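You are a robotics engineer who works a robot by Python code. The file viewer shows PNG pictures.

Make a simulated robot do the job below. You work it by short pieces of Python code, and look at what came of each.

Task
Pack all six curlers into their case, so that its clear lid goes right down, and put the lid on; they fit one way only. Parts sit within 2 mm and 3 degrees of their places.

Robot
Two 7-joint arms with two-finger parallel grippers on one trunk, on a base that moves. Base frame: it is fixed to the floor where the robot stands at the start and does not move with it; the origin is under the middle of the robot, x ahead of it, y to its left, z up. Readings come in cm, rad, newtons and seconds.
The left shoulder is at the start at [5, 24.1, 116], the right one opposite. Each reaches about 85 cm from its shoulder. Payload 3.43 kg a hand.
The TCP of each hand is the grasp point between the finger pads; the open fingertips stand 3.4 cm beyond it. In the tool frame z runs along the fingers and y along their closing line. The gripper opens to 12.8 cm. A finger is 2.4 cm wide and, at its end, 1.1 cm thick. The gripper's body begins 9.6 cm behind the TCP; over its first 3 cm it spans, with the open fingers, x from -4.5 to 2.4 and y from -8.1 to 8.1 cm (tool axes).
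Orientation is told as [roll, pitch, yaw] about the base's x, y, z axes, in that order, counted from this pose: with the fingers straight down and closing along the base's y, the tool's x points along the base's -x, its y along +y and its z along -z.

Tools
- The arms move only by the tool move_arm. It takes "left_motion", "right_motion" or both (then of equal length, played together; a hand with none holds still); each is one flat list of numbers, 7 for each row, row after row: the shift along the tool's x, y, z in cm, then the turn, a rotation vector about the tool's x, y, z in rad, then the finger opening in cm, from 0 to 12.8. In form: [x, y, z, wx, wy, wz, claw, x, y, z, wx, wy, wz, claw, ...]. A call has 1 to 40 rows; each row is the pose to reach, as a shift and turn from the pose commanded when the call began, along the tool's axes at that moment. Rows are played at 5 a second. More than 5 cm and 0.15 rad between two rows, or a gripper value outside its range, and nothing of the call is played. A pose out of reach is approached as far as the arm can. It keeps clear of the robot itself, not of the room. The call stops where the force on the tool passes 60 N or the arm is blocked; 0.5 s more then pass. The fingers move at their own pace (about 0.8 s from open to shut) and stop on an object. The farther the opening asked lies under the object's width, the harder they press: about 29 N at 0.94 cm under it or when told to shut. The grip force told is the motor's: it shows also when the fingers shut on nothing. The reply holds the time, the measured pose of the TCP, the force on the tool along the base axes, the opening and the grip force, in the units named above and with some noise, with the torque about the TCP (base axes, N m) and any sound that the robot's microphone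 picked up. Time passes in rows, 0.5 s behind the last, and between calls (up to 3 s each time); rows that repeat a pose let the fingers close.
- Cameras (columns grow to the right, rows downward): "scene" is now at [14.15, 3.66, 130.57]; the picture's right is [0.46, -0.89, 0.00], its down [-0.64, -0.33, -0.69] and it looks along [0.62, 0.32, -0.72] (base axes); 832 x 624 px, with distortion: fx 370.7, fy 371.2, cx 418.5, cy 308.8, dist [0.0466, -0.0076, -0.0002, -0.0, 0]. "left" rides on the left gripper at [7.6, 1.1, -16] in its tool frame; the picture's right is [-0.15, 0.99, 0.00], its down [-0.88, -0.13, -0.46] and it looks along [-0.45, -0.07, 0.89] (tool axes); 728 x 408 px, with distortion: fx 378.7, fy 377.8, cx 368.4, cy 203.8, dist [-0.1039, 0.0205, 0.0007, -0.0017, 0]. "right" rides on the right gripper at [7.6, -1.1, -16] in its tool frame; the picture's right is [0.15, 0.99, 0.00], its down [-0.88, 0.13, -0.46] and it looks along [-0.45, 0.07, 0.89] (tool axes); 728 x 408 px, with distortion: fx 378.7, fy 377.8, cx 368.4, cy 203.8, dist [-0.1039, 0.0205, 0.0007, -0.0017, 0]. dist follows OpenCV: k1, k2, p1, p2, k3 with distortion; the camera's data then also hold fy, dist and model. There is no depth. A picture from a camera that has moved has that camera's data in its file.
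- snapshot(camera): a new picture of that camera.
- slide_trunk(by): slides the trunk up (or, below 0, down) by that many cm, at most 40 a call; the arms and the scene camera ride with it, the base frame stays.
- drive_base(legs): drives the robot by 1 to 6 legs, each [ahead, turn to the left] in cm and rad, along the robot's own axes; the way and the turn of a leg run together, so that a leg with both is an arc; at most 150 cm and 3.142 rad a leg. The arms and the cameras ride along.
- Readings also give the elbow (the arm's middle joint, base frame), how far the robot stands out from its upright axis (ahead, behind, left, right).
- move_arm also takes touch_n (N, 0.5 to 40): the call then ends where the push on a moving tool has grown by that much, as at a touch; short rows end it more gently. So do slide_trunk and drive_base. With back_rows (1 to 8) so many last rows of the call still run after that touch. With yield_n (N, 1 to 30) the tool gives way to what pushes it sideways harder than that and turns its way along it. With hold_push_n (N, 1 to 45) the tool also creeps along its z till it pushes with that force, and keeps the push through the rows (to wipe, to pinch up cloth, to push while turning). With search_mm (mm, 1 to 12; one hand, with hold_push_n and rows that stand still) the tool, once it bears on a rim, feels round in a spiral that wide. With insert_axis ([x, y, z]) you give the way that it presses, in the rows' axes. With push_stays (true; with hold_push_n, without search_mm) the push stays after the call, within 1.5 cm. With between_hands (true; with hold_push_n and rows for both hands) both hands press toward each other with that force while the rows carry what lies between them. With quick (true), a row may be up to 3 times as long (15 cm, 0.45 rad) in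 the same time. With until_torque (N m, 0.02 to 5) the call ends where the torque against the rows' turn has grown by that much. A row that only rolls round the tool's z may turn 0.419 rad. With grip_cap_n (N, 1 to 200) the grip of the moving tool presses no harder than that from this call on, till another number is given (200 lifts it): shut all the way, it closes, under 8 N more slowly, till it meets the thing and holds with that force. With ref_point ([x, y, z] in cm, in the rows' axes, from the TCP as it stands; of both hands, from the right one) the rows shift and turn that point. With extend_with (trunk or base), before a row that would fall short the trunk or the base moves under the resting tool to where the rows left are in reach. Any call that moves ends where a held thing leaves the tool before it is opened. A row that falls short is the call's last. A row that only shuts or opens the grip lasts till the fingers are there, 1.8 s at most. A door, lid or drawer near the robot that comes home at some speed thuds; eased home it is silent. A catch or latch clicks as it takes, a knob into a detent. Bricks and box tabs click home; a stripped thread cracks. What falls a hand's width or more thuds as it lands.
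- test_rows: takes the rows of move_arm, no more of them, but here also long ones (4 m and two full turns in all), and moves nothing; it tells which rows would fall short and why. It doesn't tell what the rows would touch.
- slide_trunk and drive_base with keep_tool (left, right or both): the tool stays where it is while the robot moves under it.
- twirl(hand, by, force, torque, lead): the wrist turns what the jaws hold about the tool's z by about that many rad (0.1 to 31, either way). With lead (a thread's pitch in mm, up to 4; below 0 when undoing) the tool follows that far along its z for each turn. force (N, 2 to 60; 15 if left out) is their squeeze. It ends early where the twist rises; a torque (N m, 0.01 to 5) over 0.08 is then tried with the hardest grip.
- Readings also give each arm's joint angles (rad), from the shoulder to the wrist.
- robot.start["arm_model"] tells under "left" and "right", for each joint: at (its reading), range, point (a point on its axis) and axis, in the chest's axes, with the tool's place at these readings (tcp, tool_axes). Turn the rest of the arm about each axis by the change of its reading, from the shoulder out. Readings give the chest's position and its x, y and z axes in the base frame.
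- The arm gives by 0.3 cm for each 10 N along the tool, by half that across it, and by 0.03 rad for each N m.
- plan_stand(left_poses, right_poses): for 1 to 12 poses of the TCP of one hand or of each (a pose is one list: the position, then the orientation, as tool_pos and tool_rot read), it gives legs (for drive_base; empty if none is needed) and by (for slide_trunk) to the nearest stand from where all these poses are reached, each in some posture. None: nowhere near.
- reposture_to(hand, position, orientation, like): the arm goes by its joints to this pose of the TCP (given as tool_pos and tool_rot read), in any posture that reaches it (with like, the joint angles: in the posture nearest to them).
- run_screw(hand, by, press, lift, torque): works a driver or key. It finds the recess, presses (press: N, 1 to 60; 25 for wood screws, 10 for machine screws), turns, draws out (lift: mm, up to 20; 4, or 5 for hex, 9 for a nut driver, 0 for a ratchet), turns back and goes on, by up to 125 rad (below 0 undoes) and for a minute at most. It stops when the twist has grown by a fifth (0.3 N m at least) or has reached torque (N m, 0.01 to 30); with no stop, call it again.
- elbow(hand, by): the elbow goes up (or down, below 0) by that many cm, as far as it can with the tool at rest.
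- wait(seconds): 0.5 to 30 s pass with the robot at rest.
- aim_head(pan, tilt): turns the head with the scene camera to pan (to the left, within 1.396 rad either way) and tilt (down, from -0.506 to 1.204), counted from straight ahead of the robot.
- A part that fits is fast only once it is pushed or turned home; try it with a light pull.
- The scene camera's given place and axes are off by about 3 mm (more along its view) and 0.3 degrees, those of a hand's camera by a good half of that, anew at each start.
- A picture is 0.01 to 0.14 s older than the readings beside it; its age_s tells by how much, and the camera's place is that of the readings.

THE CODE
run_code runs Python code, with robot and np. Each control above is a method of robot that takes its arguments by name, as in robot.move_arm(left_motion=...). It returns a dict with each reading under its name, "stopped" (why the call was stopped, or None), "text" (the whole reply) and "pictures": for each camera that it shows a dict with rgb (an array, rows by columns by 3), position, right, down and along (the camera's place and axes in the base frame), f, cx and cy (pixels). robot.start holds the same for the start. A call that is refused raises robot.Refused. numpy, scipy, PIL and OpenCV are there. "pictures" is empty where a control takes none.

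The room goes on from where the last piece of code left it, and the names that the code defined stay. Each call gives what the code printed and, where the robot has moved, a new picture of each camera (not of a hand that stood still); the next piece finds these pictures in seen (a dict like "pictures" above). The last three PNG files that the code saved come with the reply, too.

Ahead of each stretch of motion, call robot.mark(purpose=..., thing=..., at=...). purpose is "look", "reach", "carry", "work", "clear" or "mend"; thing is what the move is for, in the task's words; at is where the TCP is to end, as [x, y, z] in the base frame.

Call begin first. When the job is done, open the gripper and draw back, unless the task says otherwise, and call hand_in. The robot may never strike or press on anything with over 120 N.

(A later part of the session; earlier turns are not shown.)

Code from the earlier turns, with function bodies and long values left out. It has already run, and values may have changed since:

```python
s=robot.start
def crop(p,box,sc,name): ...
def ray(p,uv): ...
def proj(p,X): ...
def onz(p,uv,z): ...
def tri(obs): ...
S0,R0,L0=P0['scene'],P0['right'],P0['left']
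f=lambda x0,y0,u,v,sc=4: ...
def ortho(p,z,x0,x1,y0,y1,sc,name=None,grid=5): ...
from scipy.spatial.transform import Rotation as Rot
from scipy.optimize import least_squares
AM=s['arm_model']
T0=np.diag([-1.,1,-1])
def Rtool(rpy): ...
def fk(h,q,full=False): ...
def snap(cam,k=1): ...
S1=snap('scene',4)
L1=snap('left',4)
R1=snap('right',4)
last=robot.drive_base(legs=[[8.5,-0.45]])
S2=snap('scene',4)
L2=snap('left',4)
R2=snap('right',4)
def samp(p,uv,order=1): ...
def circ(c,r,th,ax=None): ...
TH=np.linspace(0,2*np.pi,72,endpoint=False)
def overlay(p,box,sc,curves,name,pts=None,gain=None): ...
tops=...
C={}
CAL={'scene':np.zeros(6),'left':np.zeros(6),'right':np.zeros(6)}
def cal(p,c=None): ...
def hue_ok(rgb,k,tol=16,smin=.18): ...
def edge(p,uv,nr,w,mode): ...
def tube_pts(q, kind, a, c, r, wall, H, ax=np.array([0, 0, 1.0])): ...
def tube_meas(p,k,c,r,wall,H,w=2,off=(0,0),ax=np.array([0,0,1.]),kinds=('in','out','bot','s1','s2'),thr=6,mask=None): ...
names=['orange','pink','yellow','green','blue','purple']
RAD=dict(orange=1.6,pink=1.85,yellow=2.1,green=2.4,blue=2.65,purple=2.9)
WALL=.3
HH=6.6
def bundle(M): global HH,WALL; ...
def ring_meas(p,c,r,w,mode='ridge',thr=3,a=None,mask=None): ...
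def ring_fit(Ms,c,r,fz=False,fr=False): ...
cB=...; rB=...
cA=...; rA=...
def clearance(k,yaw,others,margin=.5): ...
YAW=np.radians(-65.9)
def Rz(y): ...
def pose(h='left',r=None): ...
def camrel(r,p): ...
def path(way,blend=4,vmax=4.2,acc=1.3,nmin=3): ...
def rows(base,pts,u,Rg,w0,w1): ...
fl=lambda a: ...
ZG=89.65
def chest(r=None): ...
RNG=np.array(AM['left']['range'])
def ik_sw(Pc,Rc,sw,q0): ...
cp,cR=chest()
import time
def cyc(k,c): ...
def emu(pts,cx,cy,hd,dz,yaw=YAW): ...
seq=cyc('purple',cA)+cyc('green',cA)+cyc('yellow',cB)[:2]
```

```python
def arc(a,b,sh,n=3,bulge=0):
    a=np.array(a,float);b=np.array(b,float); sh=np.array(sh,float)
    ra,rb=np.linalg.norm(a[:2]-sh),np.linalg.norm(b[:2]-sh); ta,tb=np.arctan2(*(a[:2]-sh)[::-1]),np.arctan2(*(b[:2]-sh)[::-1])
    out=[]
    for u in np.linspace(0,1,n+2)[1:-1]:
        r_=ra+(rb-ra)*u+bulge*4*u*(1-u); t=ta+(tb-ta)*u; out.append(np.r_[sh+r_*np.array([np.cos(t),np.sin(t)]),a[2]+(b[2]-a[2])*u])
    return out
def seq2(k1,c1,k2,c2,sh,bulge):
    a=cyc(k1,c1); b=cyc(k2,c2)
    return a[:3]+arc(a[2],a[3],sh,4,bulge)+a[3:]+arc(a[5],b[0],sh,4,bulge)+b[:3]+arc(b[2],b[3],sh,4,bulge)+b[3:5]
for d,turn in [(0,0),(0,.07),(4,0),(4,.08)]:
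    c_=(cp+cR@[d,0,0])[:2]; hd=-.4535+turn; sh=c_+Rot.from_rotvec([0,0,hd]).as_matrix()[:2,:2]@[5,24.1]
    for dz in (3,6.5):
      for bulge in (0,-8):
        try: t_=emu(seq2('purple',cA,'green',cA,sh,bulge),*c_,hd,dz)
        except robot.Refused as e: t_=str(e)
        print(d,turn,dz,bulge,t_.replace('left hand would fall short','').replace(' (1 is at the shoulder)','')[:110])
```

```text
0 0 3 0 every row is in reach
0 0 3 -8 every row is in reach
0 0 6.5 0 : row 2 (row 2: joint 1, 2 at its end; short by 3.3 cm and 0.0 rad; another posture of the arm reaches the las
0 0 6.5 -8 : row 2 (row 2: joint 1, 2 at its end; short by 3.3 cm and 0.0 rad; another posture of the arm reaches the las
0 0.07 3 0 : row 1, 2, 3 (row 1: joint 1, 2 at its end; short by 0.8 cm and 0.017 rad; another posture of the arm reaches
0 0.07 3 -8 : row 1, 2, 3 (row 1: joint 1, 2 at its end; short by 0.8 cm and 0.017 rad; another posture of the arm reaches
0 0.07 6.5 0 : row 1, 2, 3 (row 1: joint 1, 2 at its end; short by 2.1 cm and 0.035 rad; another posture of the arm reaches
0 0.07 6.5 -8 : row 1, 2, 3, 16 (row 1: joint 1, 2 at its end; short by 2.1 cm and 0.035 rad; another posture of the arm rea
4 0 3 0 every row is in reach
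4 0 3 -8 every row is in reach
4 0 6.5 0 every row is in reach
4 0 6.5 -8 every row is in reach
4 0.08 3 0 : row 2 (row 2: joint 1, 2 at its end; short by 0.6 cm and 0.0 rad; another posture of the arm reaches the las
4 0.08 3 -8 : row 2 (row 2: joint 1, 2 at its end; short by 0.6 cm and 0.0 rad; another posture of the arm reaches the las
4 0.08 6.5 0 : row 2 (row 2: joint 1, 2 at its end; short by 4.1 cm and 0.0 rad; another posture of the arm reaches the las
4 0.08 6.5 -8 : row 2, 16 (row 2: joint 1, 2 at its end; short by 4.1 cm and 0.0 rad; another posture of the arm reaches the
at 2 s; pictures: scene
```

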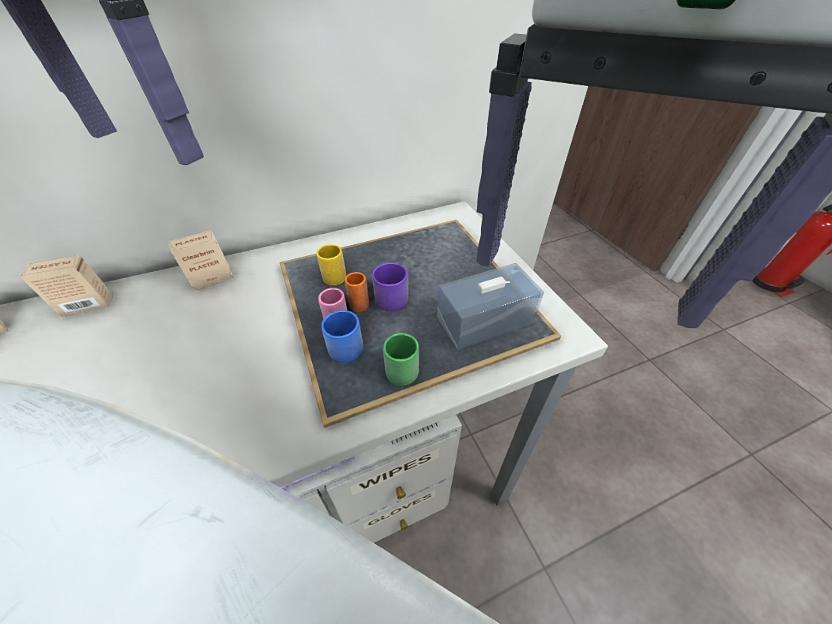

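```python
for a_,b_,c_ in [(L1,R1,S1),(L2,R2,S2)]: print([round(np.linalg.norm(x['position']-y['position']),3) for x,y in [(a_,b_),(a_,c_),(b_,c_)]])
for hd in (-.46,-.40,-.34):
    c_=np.array([14.3,-10.9]); sh=c_+Rot.from_rotvec([0,0,hd]).as_matrix()[:2,:2]@[5,24.1]
    for dz in (0,2,4,6):
        t_=emu(seq2('purple',cA,'green',cA,sh,-5),*c_,hd,dz)
        print(hd,dz,t_.replace('left hand would fall short','').replace(' (1 is at the shoulder)','')[:110])
    print('lid',emu([[66.3,-15.4,98],[66.3,-15.4,93.5]],*c_,hd,2)[:150])
```

```text
[np.float64(49.525), np.float64(49.874), np.float64(15.61)]
[np.float64(49.61), np.float64(49.958), np.float64(15.768)]
-0.46 0 every row is in reach
-0.46 2 every row is in reach
-0.46 4 every row is in reach
-0.46 6 every row is in reach
lid every row is in reach
-0.4 0 every row is in reach
-0.4 2 every row is in reach
-0.4 4 every row is in reach
-0.4 6 every row is in reach
lid left hand would fall short: row 1, 2 (row 1: joint 1, 2 at its end (1 is at the shoulder); short by 1.2 cm and 0.017 rad; another posture of the arm r
-0.34 0 every row is in reach
-0.34 2 every row is in reach
-0.34 4 every row is in reach
-0.34 6 every row is in reach
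lid left hand would fall short: row 1, 2 (row 1: joint 1, 2 at its end (1 is at the shoulder); short by 4.4 cm and 0.087 rad; another posture of the arm r
at 2 s; pictures: scene
```

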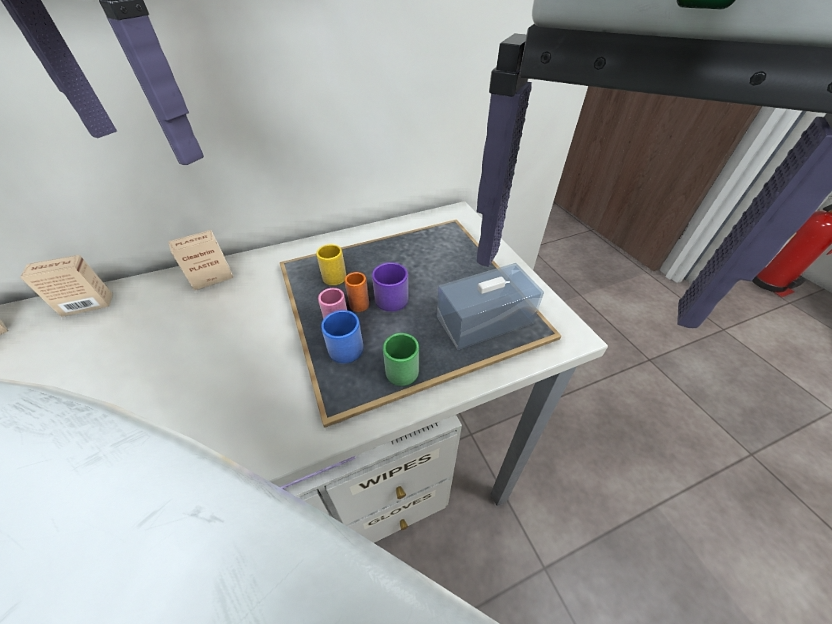

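```python
robot.mark(purpose='reach',thing='curlers',at=[70.5,16,115.8])
last=robot.drive_base(legs=[[2,-0.65],[7,0],[2,0.625]])
print(last['text'])
_snap=snap
def snap(cam,k=1):
    p=_snap(cam,k); p['cam']=cam; return p
```

```text
time_s: 6.8
left_tool_pos: [70.59, 15.78, 115.87]
left_tool_rot: [0.0, 0.0, -0.483]
left_force: [-0.4, -0.6, -0.4]
left_ft_torque: [0.02, -0.01, -0.01]
left_width: 12.79
left_grip_force: 0.1
left_joint angles: [-0.098, 2.1, 0.318, 1.484, 2.091, -1.791, 0.084]
left_elbow: [44.9, 29.89, 131.74]
right_tool_pos: [48.31, -25.94, 115.35]
right_tool_rot: [-0.002, -0.001, -0.482]
right_force: [-0.7, 0.6, -1.4]
right_ft_torque: [-0.03, 0.0, 0.02]
right_width: 12.78
right_grip_force: 0.0
right_joint angles: [1.913, 0.084, -1.22, 1.48, -1.239, 1.958, -1.618]
right_elbow: [32.74, -48.55, 127.07]
trunk travel left (down, up): [-33.1, 7.0]
robot x, y, heading: [14.12, -10.86, -0.483]
stands out: [42.1, 28.0, 58.0, 31.0]
chest position: [14.06, -10.87, 116.09]
chest axes: [[0.8853, -0.465, 0.0001], [0.465, 0.8853, -0.0002], [0.0, 0.0002, 1.0]]
head pan, tilt: [0.473, 0.806]
at 7 s; pictures: scene, right, left
```

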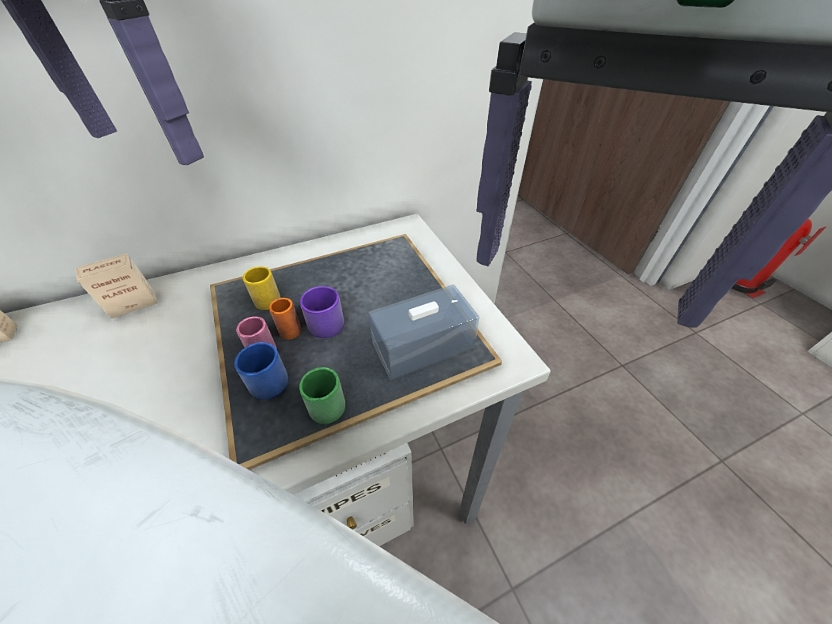

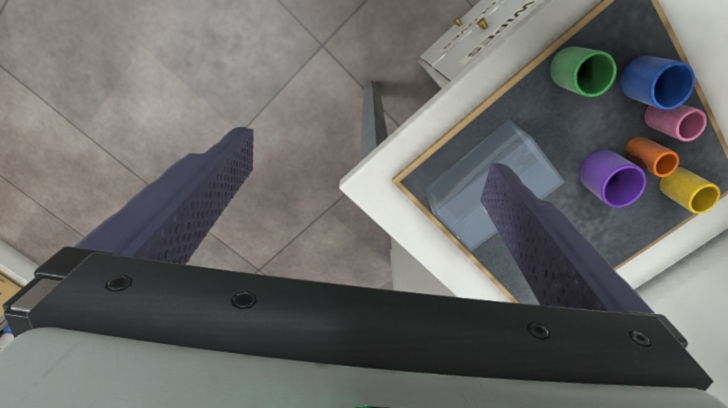

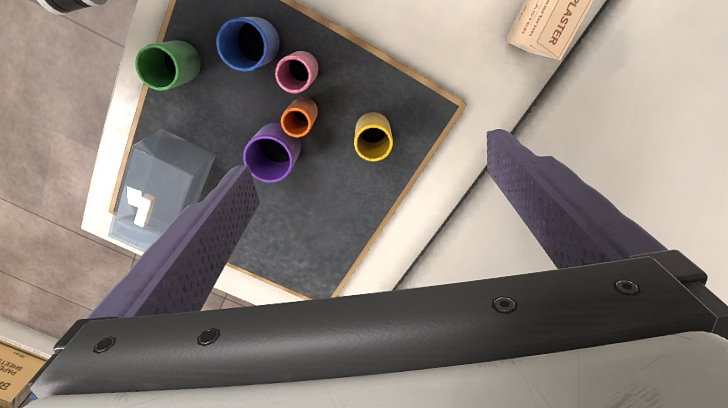

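```python
S3=snap('scene',4);L3=snap('left',4);R3=snap('right',4); r3=last
print(camrel(last,L3))
for p in (S3,L3,R3):
    for k in names: tops[k].append((p,None))
for it in range(2):
    M=[]
    for k in names:
        for p,uv in tops[k]: M+=tube_meas(p,k,C[k],RAD[k],WALL,HH,2-it*.5)
    bundle(M)
print(CAL,WALL,HH)
for k in names: print(k,C[k],2*RAD[k])
LOG=[]
CMD=list(pose()); WID=12.8
def go(way,w=None,Rg=None,test=True,blend=4,vmax=4.2,acc=1.3,nmin=3,hold=0,ufun=None,**kw):
    global last,WID
    w=WID if w is None else w; Rg=CMD[1] if Rg is None else Rg
    pts,u=path([CMD[0]]+list(way),blend,vmax,acc,nmin)
    if ufun: u=ufun(u)
    rw=rows(CMD,pts,u,Rg,WID,w); rw=np.r_[rw,np.repeat(rw[-1:],hold,0)]
    if test:
        t_=robot.test_rows(left_motion=fl(rw))['text']
        if 'every row' not in t_: raise RuntimeError(t_)
    last=robot.move_arm(left_motion=fl(rw),**kw); WID=w
    CMD[0]=pts[-1].copy(); CMD[1]=Rg; LOG.append((last,CMD[0].copy())); brief(len(rw))
def brief(n=''):
    print(n,'t',last['time_s'],'stop',last['stopped'],'cmd',CMD[0],'pos',last['left_tool_pos'],last['left_tool_rot'],'F',last['left_force'],'T',last['left_ft_torque'],'w',last['left_width'],last['left_grip_force'],'q',last['left_joint angles'],'chest',last['chest position'],{k:v for k,v in last.items() if 'sound' in k or 'heard' in k or 'mean' in k})
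robot.mark(purpose='reach',thing='orange curler',at=fl(np.r_[C['orange'][:2],ZG]))
go([np.r_[C['orange'][:2],100],np.r_[C['orange'][:2],94.5]],w=4.7,Rg=Rz(YAW),blend=5)
```

```text
(array([  7.701,   1.077, -15.77 ]), array([-0.351, -0.406,  1.681]))
med res 0.2457541353071456 5868
med res 0.2424942958632428 6007
{'scene': array([-0.221,  0.351, -0.184,  0.   ,  0.001, -0.002]), 'left': array([-0.168,  0.062,  0.109,  0.002, -0.003,  0.002]), 'right': array([ 0.077, -0.157, -0.213, -0.004, -0.003, -0.002])} 0.35969548765206777 6.086016275419686
orange [68.306  6.805 89.373] 3.5054819838272744
pink [64.086 10.036 89.373] 4.004348678394081
yellow [75.511 12.466 89.373] 4.515793642321798
green [54.288 -1.532 89.373] 5.0041730009243475
blue [58.417  7.66  89.373] 5.495068665539017
purple [69.709  1.145 89.373] 5.994405766675159
9 t 9.0 stop None cmd [68.306  6.805 94.5  ] pos [68.19, 6.78, 94.41] [0.001, -0.001, -1.147] F [-0.6, 0.6, -0.3] T [0.01, -0.05, -0.02] w 4.88 0.1 q [-0.513, 2.0, 0.333, 1.908, 1.864, -1.253, -0.195] chest [14.07, -10.88, 116.09] {}
at 9 s; pictures: scene, left
```

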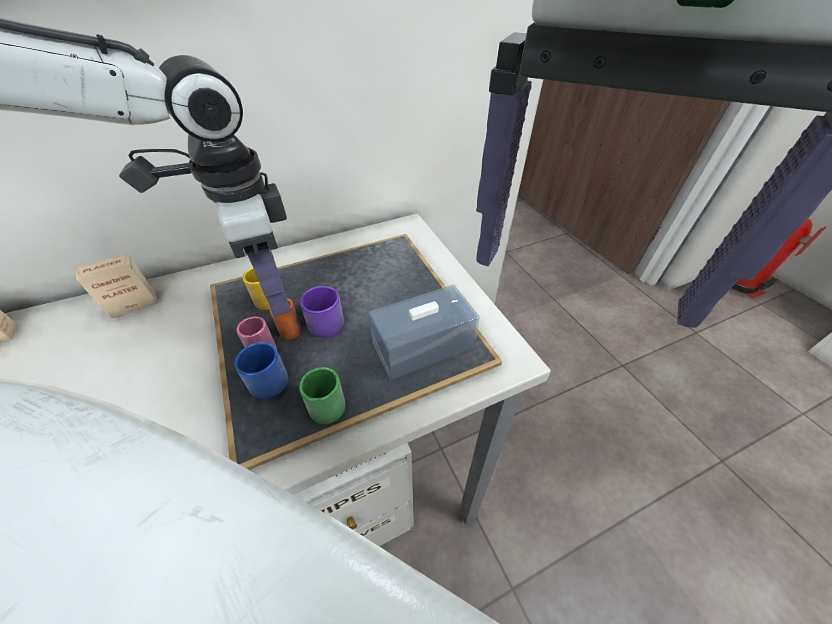

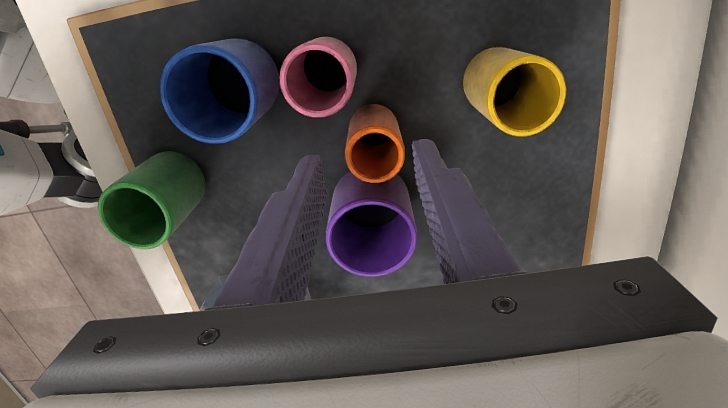

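```python
L4=snap('left',4); r4=last; print(camrel(last,L4))
for k in names: tops[k].append((L4,None))
for p in (S0,S1,L0,L1,R0,R1): p['st']=0
for p in (S2,L2,R2): p['st']=1
ST=np.zeros((2,3))
_cal=cal
def cal(p,c=None,st=None):
    q=_cal(p,c)
    if 'st' in p:
        d=(ST if st is None else st)[p['st']]; R=Rot.from_rotvec([0,0,d[2]]).as_matrix()
        q['position']=R@q['position']+[d[0],d[1],0]
        for a in('right','down','along'): q[a]=R@q[a]
    return q
def bundle(M):
    global WALL,HH,ST
    cams=['scene','left','right']
    x0=np.r_[np.concatenate([CAL[c] for c in cams]),np.concatenate([np.r_[C[k][:2],RAD[k]] for k in names]),ST.ravel(),C['green'][2],WALL,HH]
    def res(x):
        o=[]; qs={}
        for p,k,kind,a,m,nr in M:
            if id(p) not in qs: j=cams.index(p['cam']); qs[id(p)]=cal(p,x[6*j:6*j+6],x[36:42].reshape(2,3))
            q=qs[id(p)]; i=18+3*names.index(k)
            o.append(((proj(q,tube_pts(q,kind,a,np.r_[x[i:i+2],x[-3]],x[i+2],x[-2],x[-1]))-m)*nr).sum(1))
        r=np.concatenate(o); res.r=r; r=np.sign(r)*np.sqrt(np.log1p((r/.4)**2))*.4
        sg=np.r_[[.3]*3,[.005]*3,[.17]*3,[.003]*3,[.17]*3,[.003]*3]
        return np.r_[r,x[:18]/sg*1.5,x[36:42]/np.array([.3,.3,.004]*2)]
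    x=least_squares(res,x0,x_scale='jac').x; res(x)
    for j,c in enumerate(cams): CAL[c]=x[6*j:6*j+6]
    for i,k in enumerate(names): C[k]=np.r_[x[18+3*i:20+3*i],x[-3]]; RAD[k]=x[20+3*i]
    ST=x[36:42].reshape(2,3); WALL,HH=x[-2:]; print('med res',np.median(np.abs(res.r)),len(res.r))
for it in range(3):
    M=[]
    for k in names:
        for p,uv in tops[k]: M+=tube_meas(p,k,C[k],RAD[k],WALL,HH,(5,2.5,1.5)[it] if p is L4 else 1.5)
    bundle(M)
np.set_printoptions(precision=4)
print(CAL,ST,WALL,HH)
for k in names: print(k,C[k],2*RAD[k])
overlay(cal(L4),(250,20,590,290),4,[circ(C[k],RAD[k],TH) for k in names],'a.png',np.concatenate([m[4] for m in M if m[0] is L4]));
```

```text
(array([  7.617,   1.188, -15.746]), array([-0.349, -0.405,  1.682]))
med res 0.25094206127692387 6918
med res 0.23699500668286172 6919
med res 0.20987644357599566 6887
{'scene': array([-0.0916,  0.3151, -0.1288,  0.0003,  0.0006, -0.0028]), 'left': array([0.0978, 0.1651, 0.103 , 0.0012, 0.0003, 0.0005]), 'right': array([-0.0463,  0.0165, -0.071 , -0.0049, -0.0032, -0.0032])} [[-0.2316  0.1842 -0.0014]
 [-0.0963  0.1527 -0.0011]] 0.36718400167284354 6.158175294822562
orange [68.6992  6.8937 88.9927] 3.540498011497991
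pink [64.4318 10.1539 88.9927] 4.031443637906938
yellow [75.9688 12.6131 88.9927] 4.555123046146488
green [54.554  -1.516  88.9927] 5.046636804357095
blue [58.7122  7.7484 88.9927] 5.53486866255615
purple [70.1211  1.1764 88.9927] 6.050708914553757
at 9 s; pictures: a.png
```

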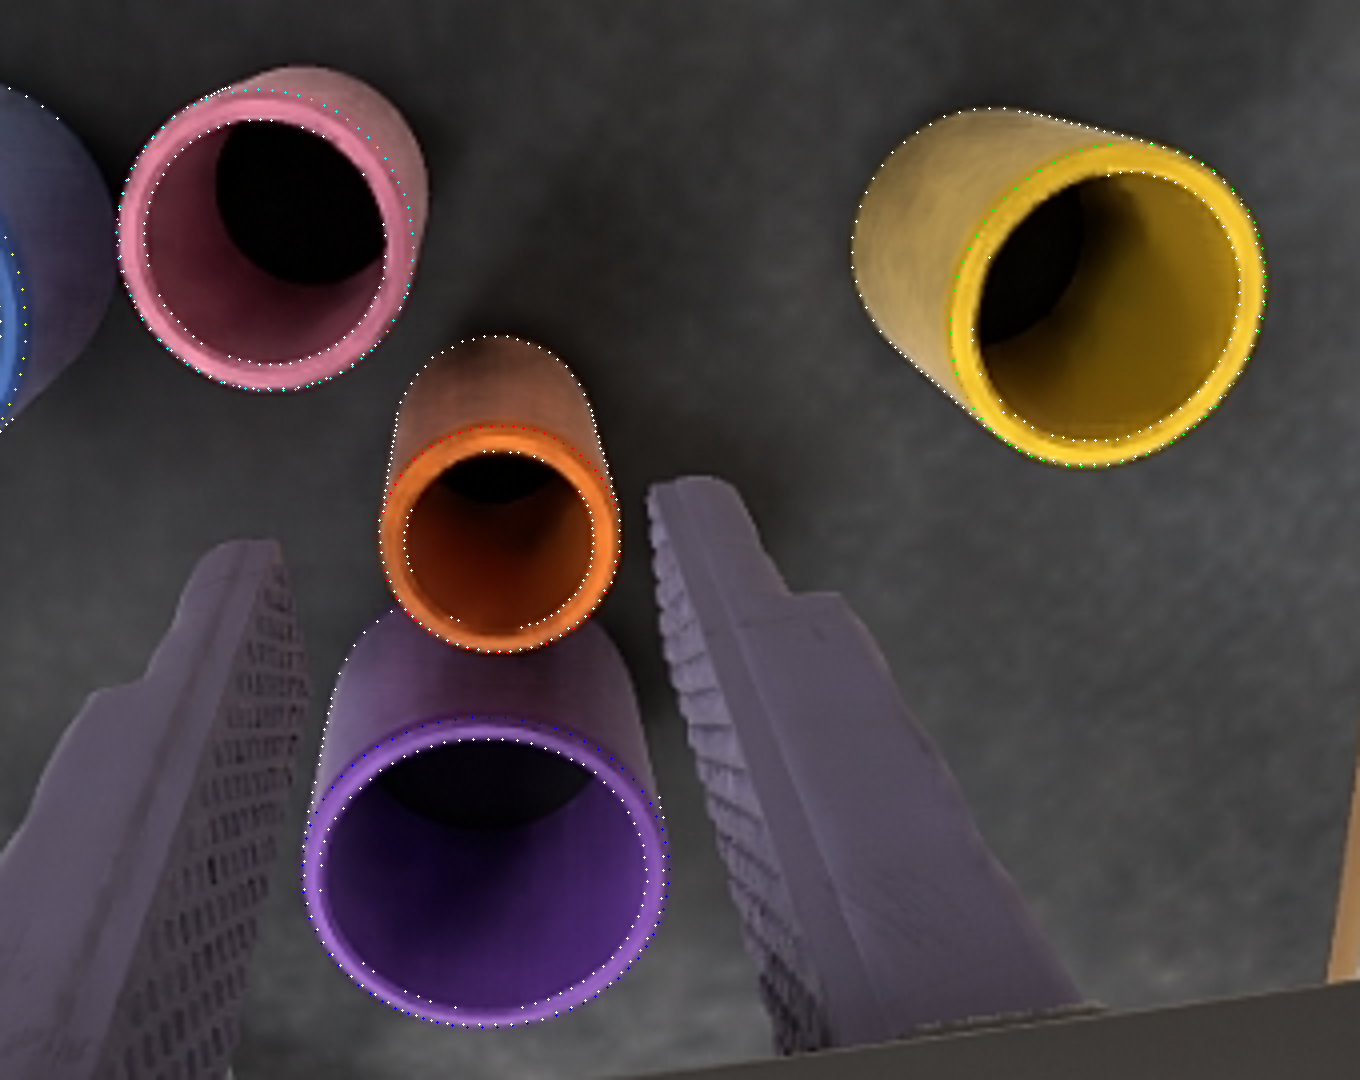

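```python
REL=[camrel(s,L1),camrel(r3,L3),camrel(r4,L4),(np.array([7.584,1.249,-15.791]),np.array([-.352,-.407,1.682]))]
TREL=np.array([7.62,1.13,-15.79]); MREL=Rot.from_rotvec(np.mean([r[1] for r in REL],0)).as_matrix(); print(MREL.T)
def tpose(p):
    M=np.c_[p['right'],p['down'],p['along']]; U,_,V=np.linalg.svd(M); R=U@V@MREL.T
    return p['position']-R@TREL,R
def intool(p):
    q={k:v for k,v in p.items() if k!='st'}; q['position']=TREL.copy(); q['right'],q['down'],q['along']=MREL.T; return q
def rpy(R): return Rot.from_matrix(R@T0).as_euler('xyz')
print(onz(cal(intool(L4)),[(319,154.8),(412,141.5)],3.4))
P,R=tpose(L4); print(P,rpy(R),R.T@(C['orange']-P))
def sync(p):
    P,R=tpose(p); CMD[0]=P; CMD[1]=R
ZG=89.6
CMD[0]=P
x=C['orange'][:2]
go([np.r_[x,93],np.r_[x,ZG]],blend=1.5,acc=.7)
def grip(w,n=1,**kw):
    global last,WID
    last=robot.move_arm(left_motion=[0,0,0,0,0,0,w]*n,**kw); WID=w; brief()
L5=snap('left',2)
grip(0,grip_cap_n=14)
L6=snap('left',4)
for p in (L5,L6): P,R=tpose(p); print(P,rpy(R))
```

```text
[[-0.1462  0.9893  0.0001]
 [-0.8802 -0.13   -0.4564]
 [-0.4515 -0.0668  0.8898]]
[[ 1.0185 -2.4104  3.4   ]
 [ 1.0303  2.5848  3.4   ]]
[68.2271  6.8351 94.3485] [ 0.0011  0.0014 -1.1474] [-0.1478  0.4488  5.3561]
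6 t 10.5 stop None cmd [68.6992  6.8937 89.6   ] pos [68.82, 6.85, 89.7] [0.001, -0.002, -1.144] F [-0.1, -0.4, -0.4] T [-0.01, 0.0, 0.02] w 4.88 0.0 q [-0.654, 2.018, 0.33, 1.885, 1.815, -1.122, -0.187] chest [14.07, -10.89, 116.09] {}
 t 11.7 stop None cmd [68.6992  6.8937 89.6   ] pos [68.82, 6.85, 89.69] [0.001, -0.002, -1.144] F [0.0, -0.2, -0.7] T [0.04, -0.02, 0.04] w 3.41 13.6 q [-0.654, 2.018, 0.33, 1.885, 1.815, -1.122, -0.187] chest [14.07, -10.89, 116.09] {'left_mean force': [0.26, -0.07, -0.27], 'right_mean force': [0.12, -0.06, -0.13]}
[68.6983  6.9141 89.8598] [ 0.0006  0.0026 -1.1453]
[68.7017  6.9117 89.8513] [ 0.0007  0.0024 -1.1452]
at 12 s; pictures: scene, left
```

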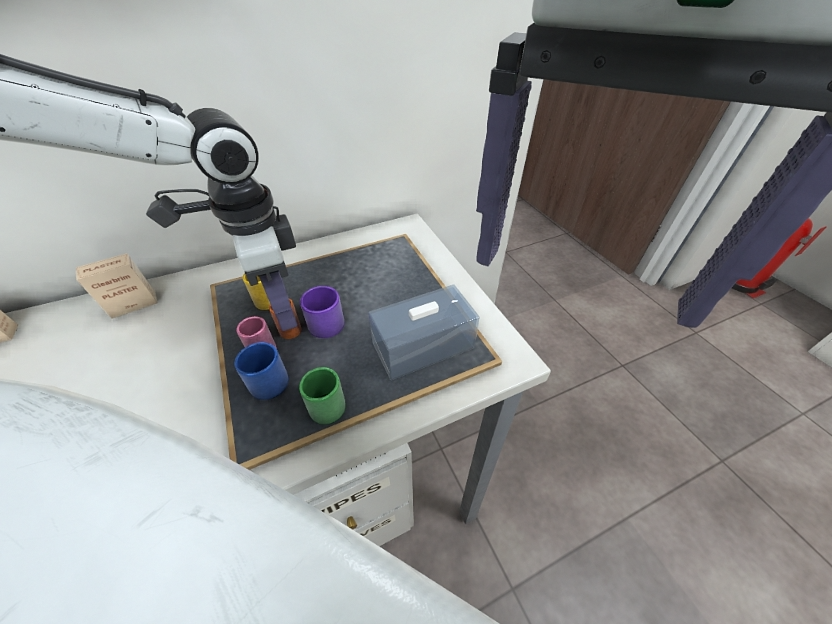

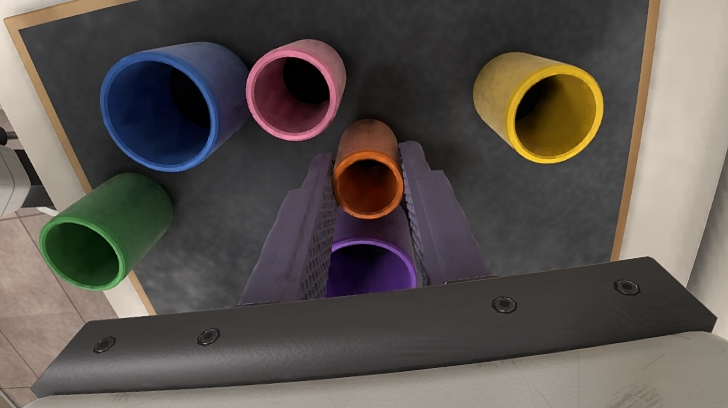

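```python
r6=last
def setpose(p,P,R):
    q={k:v for k,v in p.items() if k!='st'}; q['position']=P+R@TREL; q['right'],q['down'],q['along']=(R@MREL).T; return q
def pnp(p,ks,P,R):
    for w in (6,3,1.5):
        q0=setpose(p,P,R); M=sum([tube_meas(q0,k,C[k],RAD[k],WALL,HH,w) for k in ks],[])
        def res(x):
            q=cal(setpose(p,P+x[:3],Rot.from_rotvec(x[3:]).as_matrix()@R))
            return np.concatenate([((proj(q,tube_pts(q,kind,a,C[k],RAD[k],WALL,HH))-m)*nr).sum(1) for _,k,kind,a,m,nr in M])
        z=least_squares(res,np.zeros(6),loss='cauchy',f_scale=.4,x_scale='jac'); P=P+z.x[:3]; R=Rot.from_rotvec(z.x[3:]).as_matrix()@R
    return P,R,np.median(np.abs(z.fun))
def fkw(r):
    cp,cR=chest(r); P,R=fk('left',r['left_joint angles']); return cp+cR@P,cR@R
for p,r_ in [(L3,r3),(L4,r4),(L5,r6),(L6,r6)]:
    P,R,e=pnp(p,names[1:],*tpose(p)); print('pnp',P,rpy(R),round(e,2),'| cam',tpose(p)[0],rpy(tpose(p)[1]),'| read',r_['left_tool_pos'],r_['left_tool_rot'],'| fk',fkw(r_)[0],rpy(fkw(r_)[1]))
def tube_fit(p,k,c,free='xyz',ax=np.array([0,0,1.]),ws=(6,3,1.5),kinds=('in','out','bot','s1','s2'),mask=None,thr=6):
    q=cal(p); c=np.array(c,float)
    for w in ws:
        M=tube_meas(p,k,c,RAD[k],WALL,HH,w,ax=ax,kinds=kinds,mask=mask,thr=thr)
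        def un(x):
            a=ax+np.r_[x[3:5],0]*('t' in free); return c+x[:3]*[1,1,'z' in free],a/np.linalg.norm(a)
        def res(x):
            cc,a_=un(x); return np.r_[np.concatenate([((proj(q,tube_pts(q,kind,a,cc,RAD[k],WALL,HH,a_))-m)*nr).sum(1) for _,_,kind,a,m,nr in M]),x*1e-3]
        z=least_squares(res,np.zeros(5),loss='cauchy',f_scale=.4); c,ax=un(z.x)
    tube_fit.pts=np.concatenate([m[4] for m in M])
    return c,ax,round(float(np.median(np.abs(z.fun[:-5]))),2),{m[2]:len(m[3]) for m in M}
hand=lambda p:setpose(p,np.zeros(3),T0)   # hand frame: x ahead, y left, z up, origin at TCP
for p in (L5,L6):
    for fr in ('xyz','xyzt'): print(tube_fit(hand(p),'orange',[0,0,-.7],fr))
overlay(cal(hand(L6)),(300,100,440,240),7,[],'a.png',tube_fit.pts);
```

```text
pnp [ 70.5561  15.7777 115.8648] [-0.0005  0.0015 -0.4821] 0.2 | cam [ 70.498   15.7689 115.8522] [-0.0002 -0.0003 -0.4825] | read [70.59, 15.78, 115.87] [0.0, 0.0, -0.483] | fk [ 70.5034  15.7814 115.9345] [ 0.0001 -0.0003 -0.4841]
pnp [68.2345  6.8332 94.3497] [ 0.0005  0.0022 -1.1468] 0.2 | cam [68.2271  6.8351 94.3485] [ 0.0011  0.0014 -1.1474] | read [68.19, 6.78, 94.41] [0.001, -0.001, -1.147] | fk [68.1708  6.7948 94.4674] [-0.0003  0.0007 -1.1472]
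pnp [68.7081  6.8979 89.7101] [ 0.0009  0.0019 -1.1445] 0.19 | cam [68.6983  6.9141 89.8598] [ 0.0006  0.0026 -1.1453] | read [68.82, 6.85, 89.69] [0.001, -0.002, -1.144] | fk [68.7532  6.8266 89.8929] [ 0.0025 -0.0007 -1.146 ]
pnp [68.7113  6.8914 89.6968] [ 0.0013  0.001  -1.1443] 0.21 | cam [68.7017  6.9117 89.8513] [ 0.0007  0.0024 -1.1452] | read [68.82, 6.85, 89.69] [0.001, -0.002, -1.144] | fk [68.7532  6.8266 89.8929] [ 0.0025 -0.0007 -1.146 ]
(array([ 0.0059, -0.0085, -0.7235]), array([0., 0., 1.]), 0.2, {'in': 53, 'out': 30, 'bot': 21, 's1': 15, 's2': 16})
(array([-0.0086, -0.0068, -0.702 ]), array([-0.0024,  0.0005,  1.    ]), 0.19, {'in': 54, 'out': 32, 'bot': 21, 's1': 15, 's2': 16})
(array([ 0.016 ,  0.0718, -0.7321]), array([0., 0., 1.]), 0.15, {'in': 52, 'out': 35, 'bot': 22, 's1': 12, 's2': 6})
(array([ 0.0069,  0.0703, -0.72  ]), array([-0.003 , -0.0032,  1.    ]), 0.15, {'in': 51, 'out': 35, 'bot': 22, 's1': 12, 's2': 5})
at 12 s; pictures: a.png
```

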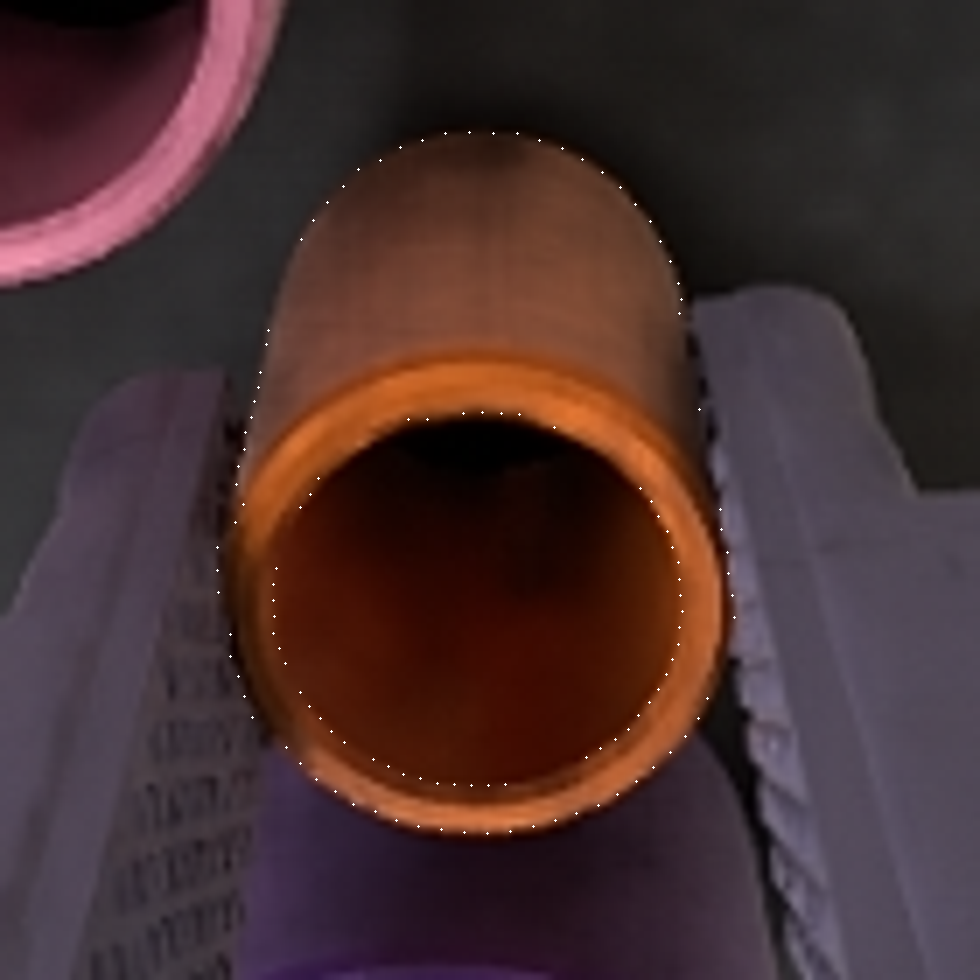

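```python
for w in (3,2,1.5):
    cB,rB,e,nn=ring_fit([ring_meas(p,cB,rB,w) for p in (S1,L1)],cB,rB)
    cA,rA,e,nn=ring_fit([ring_meas(p,cA,rA,w) for p in (S1,L1)],cA,rA)
print(cB,rB,cA,rA)
EX=np.array([np.cos(YAW),np.sin(YAW),0]); EY=np.array([-np.sin(YAW),np.cos(YAW),0])
tgt=np.r_[cB[:2],94]+2.5*EX
a=np.r_[CMD[0][:2],99.5]; via=(a+tgt)/2+7*EY; via[2]=99.5
robot.mark(purpose='carry',thing='orange curler',at=fl(np.r_[cB[:2],89.5]))
go([a,via,tgt],Rg=Rz(YAW),blend=[(3,5),(25,25)])
L7=snap('left',4); r7=last
```

```text
[30.1651 58.7077 85.0312] 3.1131435549686106 [27.334  65.2098 84.8401] 3.356520054421271
Traceback (most recent call last):
  File "code21", line 10, in <module>
    go([a,via,tgt],Rg=Rz(YAW),blend=[(3,5),(25,25)])
    ~~^^^^^^^^^^^^^^^^^^^^^^^^^^^^^^^^^^^^^^^^^^^^^^
  File "code17", line 23, in go
    if 'every row' not in t_: raise RuntimeError(t_)
                              ^^^^^^^^^^^^^^^^^^^^^^
RuntimeError: left hand would fall short: row 16, 17, 18, 19, 20, 21 (row 16: joint 2, 6 at its end (1 is at the shoulder); short by 1.9 cm and 0.0 rad; another posture of the arm reaches the last pose; with extend_with the robot looks for a place from which the rows are in reach)
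at 12 s; pictures: scene
```

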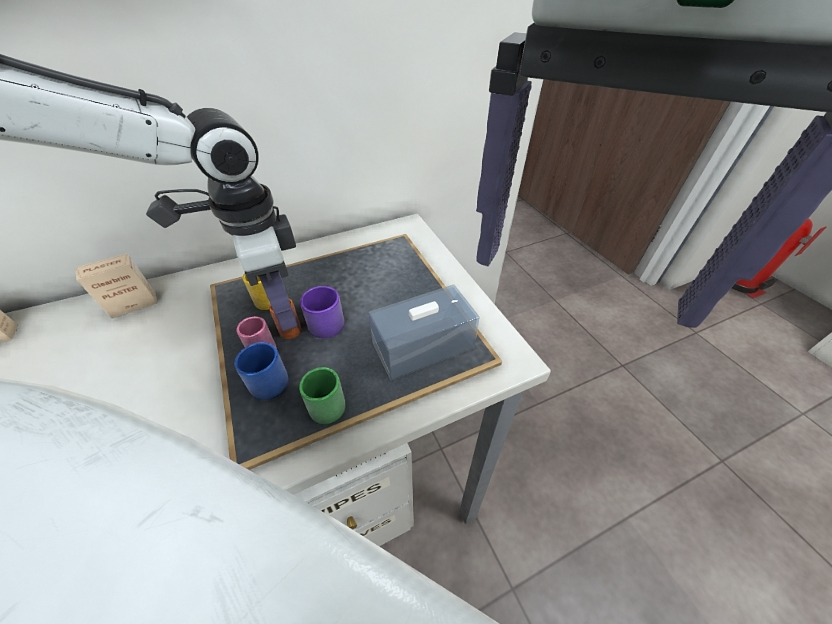

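```python
def tst(way,extra=(),blend=4,Rg=None,vmax=4.2):
    pts,u=path([CMD[0]]+list(way),blend,vmax)
    if len(extra): pts=np.r_[pts,np.array(extra,float)]; u=np.r_[u,np.ones(len(extra))]
    return robot.test_rows(left_motion=fl(rows(CMD,pts,u,Rz(YAW) if Rg is None else Rg,WID,WID)))['text'].replace('left hand would fall short','').replace(' (1 is at the shoulder)','')[:100],len(pts)
for bul,al in [(10,0),(14,0),(18,0),(22,0),(14,8),(18,8),(22,8)]:
    via=(a+tgt)/2+bul*EY-al*EX; via[2]=98.5
    print(bul,al,via.round(0),tst([a,via,tgt],[np.r_[cB[:2],93],np.r_[cB[:2],89.5],np.r_[cB[:2],97]],[(3,5),(40,40)]))
cp,cR=chest()
for nm,X in [('tgt',tgt),('B hi',np.r_[cB[:2],97]),('B lo',np.r_[cB[:2],89.5]),('A hi',np.r_[cA[:2],97]),('A lo',np.r_[cA[:2],89.5])]:
    q=np.array([1,2.4,-1.7,1.2,2,-1.2,-2]); print(nm)
    for sw in (60,45,30,15,0):
        q,c_,E=ik_sw(cR.T@(np.array(X)-cp),cR.T@Rz(YAW),np.radians(sw),q); print('  ',sw,q.round(2))
```

```text
10 0 [59. 36. 98.] (': row 17, 18, 19, 20, 21, 22, 23, 24 (row 17: joint 2, 6 at its end; short by 4.2 cm and 0.0 rad; an', 24)
14 0 [63. 37. 98.] ('every row is in reach', 24)
18 0 [66. 39. 98.] ('every row is in reach', 25)
22 0 [70. 41. 98.] ('every row is in reach', 25)
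14 8 [59. 45. 98.] ('every row is in reach', 25)
18 8 [63. 46. 98.] ('every row is in reach', 25)
22 8 [67. 48. 98.] ('every row is in reach', 26)
tgt
   60 [ 0.81  2.59 -2.01  1.45  2.49 -0.98 -2.27]
   45 [ 0.99  2.66 -1.9   1.45  2.23 -1.1  -2.13]
   30 [ 1.17  2.7  -1.79  1.45  1.99 -1.25 -2.03]
   15 [ 1.36  2.73 -1.66  1.45  1.79 -1.42 -1.97]
   0 [ 1.55  2.73 -1.54  1.45  1.59 -1.59 -1.95]
B hi
   60 [ 0.8   2.58 -2.    1.31  2.54 -1.09 -2.35]
   45 [ 0.97  2.64 -1.88  1.31  2.28 -1.2  -2.22]
   30 [ 1.14  2.68 -1.75  1.31  2.05 -1.33 -2.13]
   15 [ 1.32  2.7  -1.62  1.31  1.83 -1.48 -2.07]
   0 [ 1.49  2.69 -1.48  1.31  1.63 -1.64 -2.04]
B lo
   60 [ 0.94  2.5  -2.12  1.32  2.48 -0.95 -2.32]
   45 [ 1.11  2.58 -2.01  1.32  2.2  -1.06 -2.18]
   30 [ 1.28  2.63 -1.89  1.32  1.96 -1.21 -2.1 ]
   15 [ 1.45  2.67 -1.76  1.32  1.74 -1.36 -2.05]
   0 [ 1.62  2.69 -1.63  1.32  1.53 -1.52 -2.04]
A hi
   60 [ 0.97  2.41 -2.14  0.84  2.59 -1.28 -2.54]
   45 [ 1.1   2.46 -1.97  0.84  2.33 -1.35 -2.46]
   30 [ 1.22  2.5  -1.81  0.84  2.08 -1.44 -2.39]
   15 [ 1.35  2.51 -1.65  0.84  1.84 -1.54 -2.35]
   0 [ 1.48  2.51 -1.49  0.84  1.6  -1.64 -2.33]
A lo
   60 [ 1.13  2.36 -2.27  0.85  2.56 -1.15 -2.53]
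   45 [ 1.25  2.42 -2.11  0.85  2.29 -1.22 -2.44]
   30 [ 1.37  2.47 -1.95  0.85  2.03 -1.31 -2.38]
   15 [ 1.5   2.5  -1.79  0.85  1.79 -1.41 -2.34]
   0 [ 1.63  2.52 -1.63  0.85  1.55 -1.52 -2.33]
at 12 s; pictures: scene
```

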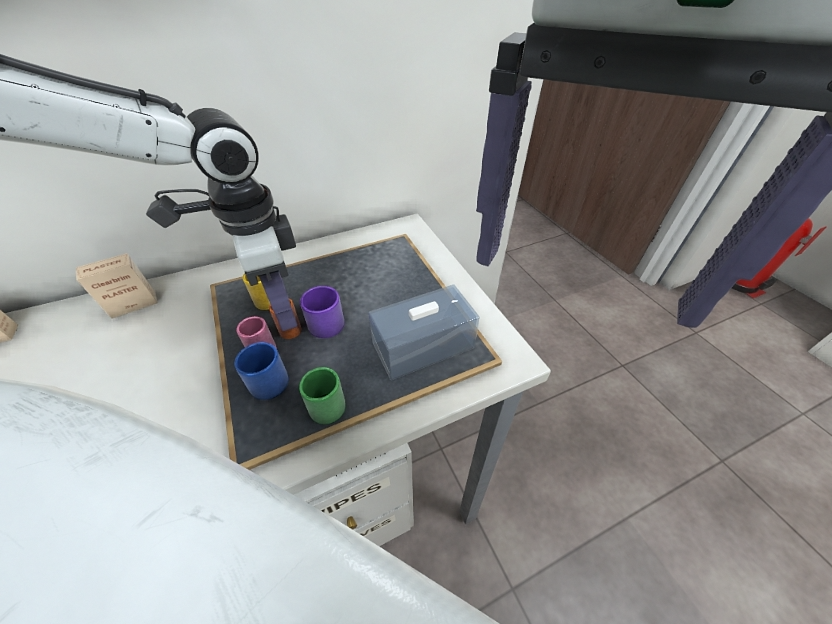

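```python
tgt=np.r_[cB[:2],94]+1.5*EX+1.0*EY
via=(a+tgt)/2+18*EY-5*EX; via[2]=98.5
go([a,via,tgt],Rg=Rz(YAW),blend=[(3,5),(40,40)])
L7=snap('left',4); r7=last
print(tpose(L7)[0],rpy(tpose(L7)[1]))
```

```text
22 t 16.9 stop None cmd [31.6904 57.7467 94.    ] pos [31.66, 57.63, 94.0] [0.0, 0.001, -1.148] F [0.7, 0.2, -0.3] T [0.0, 0.03, 0.0] w 3.41 13.7 q [-1.164, 0.518, 1.895, 1.381, 1.084, -1.988, -2.072] chest [14.07, -10.89, 116.08] {}
[31.6792 57.5744 94.0484] [-0.001   0.0017 -1.1483]
at 17 s; pictures: scene, left
```

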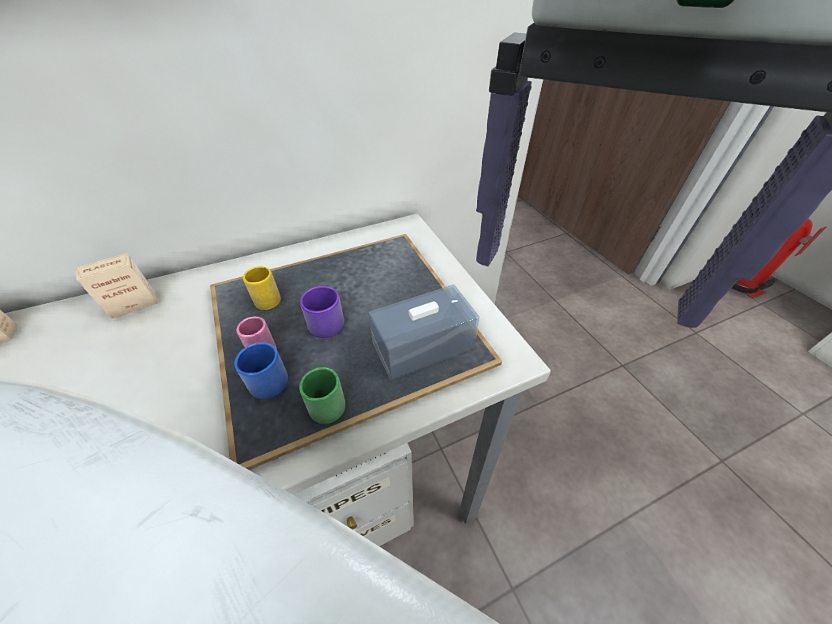

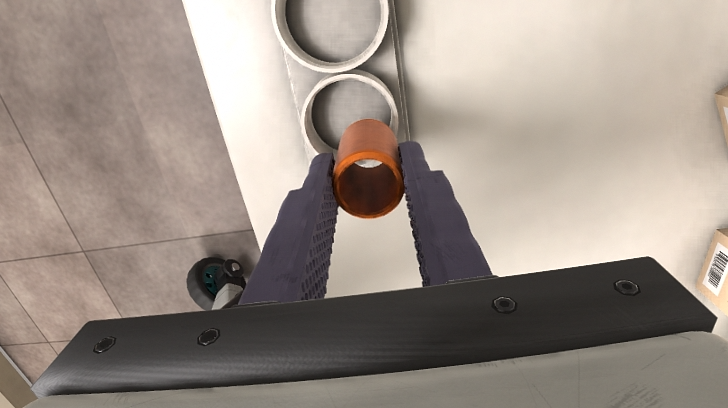

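```python
print(last['left_elbow'])
print(tube_fit(hand(L7),'orange',[0,0,-.7],'xyzt'))
overlay(cal(L7),(260,0,430,170),7,[],'a.png');
overlay(cal(L7),(260,0,430,170),7,[circ(cA,rA,TH),circ(cB,rB,TH)],'b.png');
```

```text
[16.02, 34.38, 106.4]
(array([-0.0913,  0.0801, -0.5936]), array([-0.0153,  0.0001,  0.9999]), 0.25, {'in': 52, 'out': 39, 'bot': 24, 's1': 14, 's2': 9})
at 17 s; pictures: a.png, b.png
```

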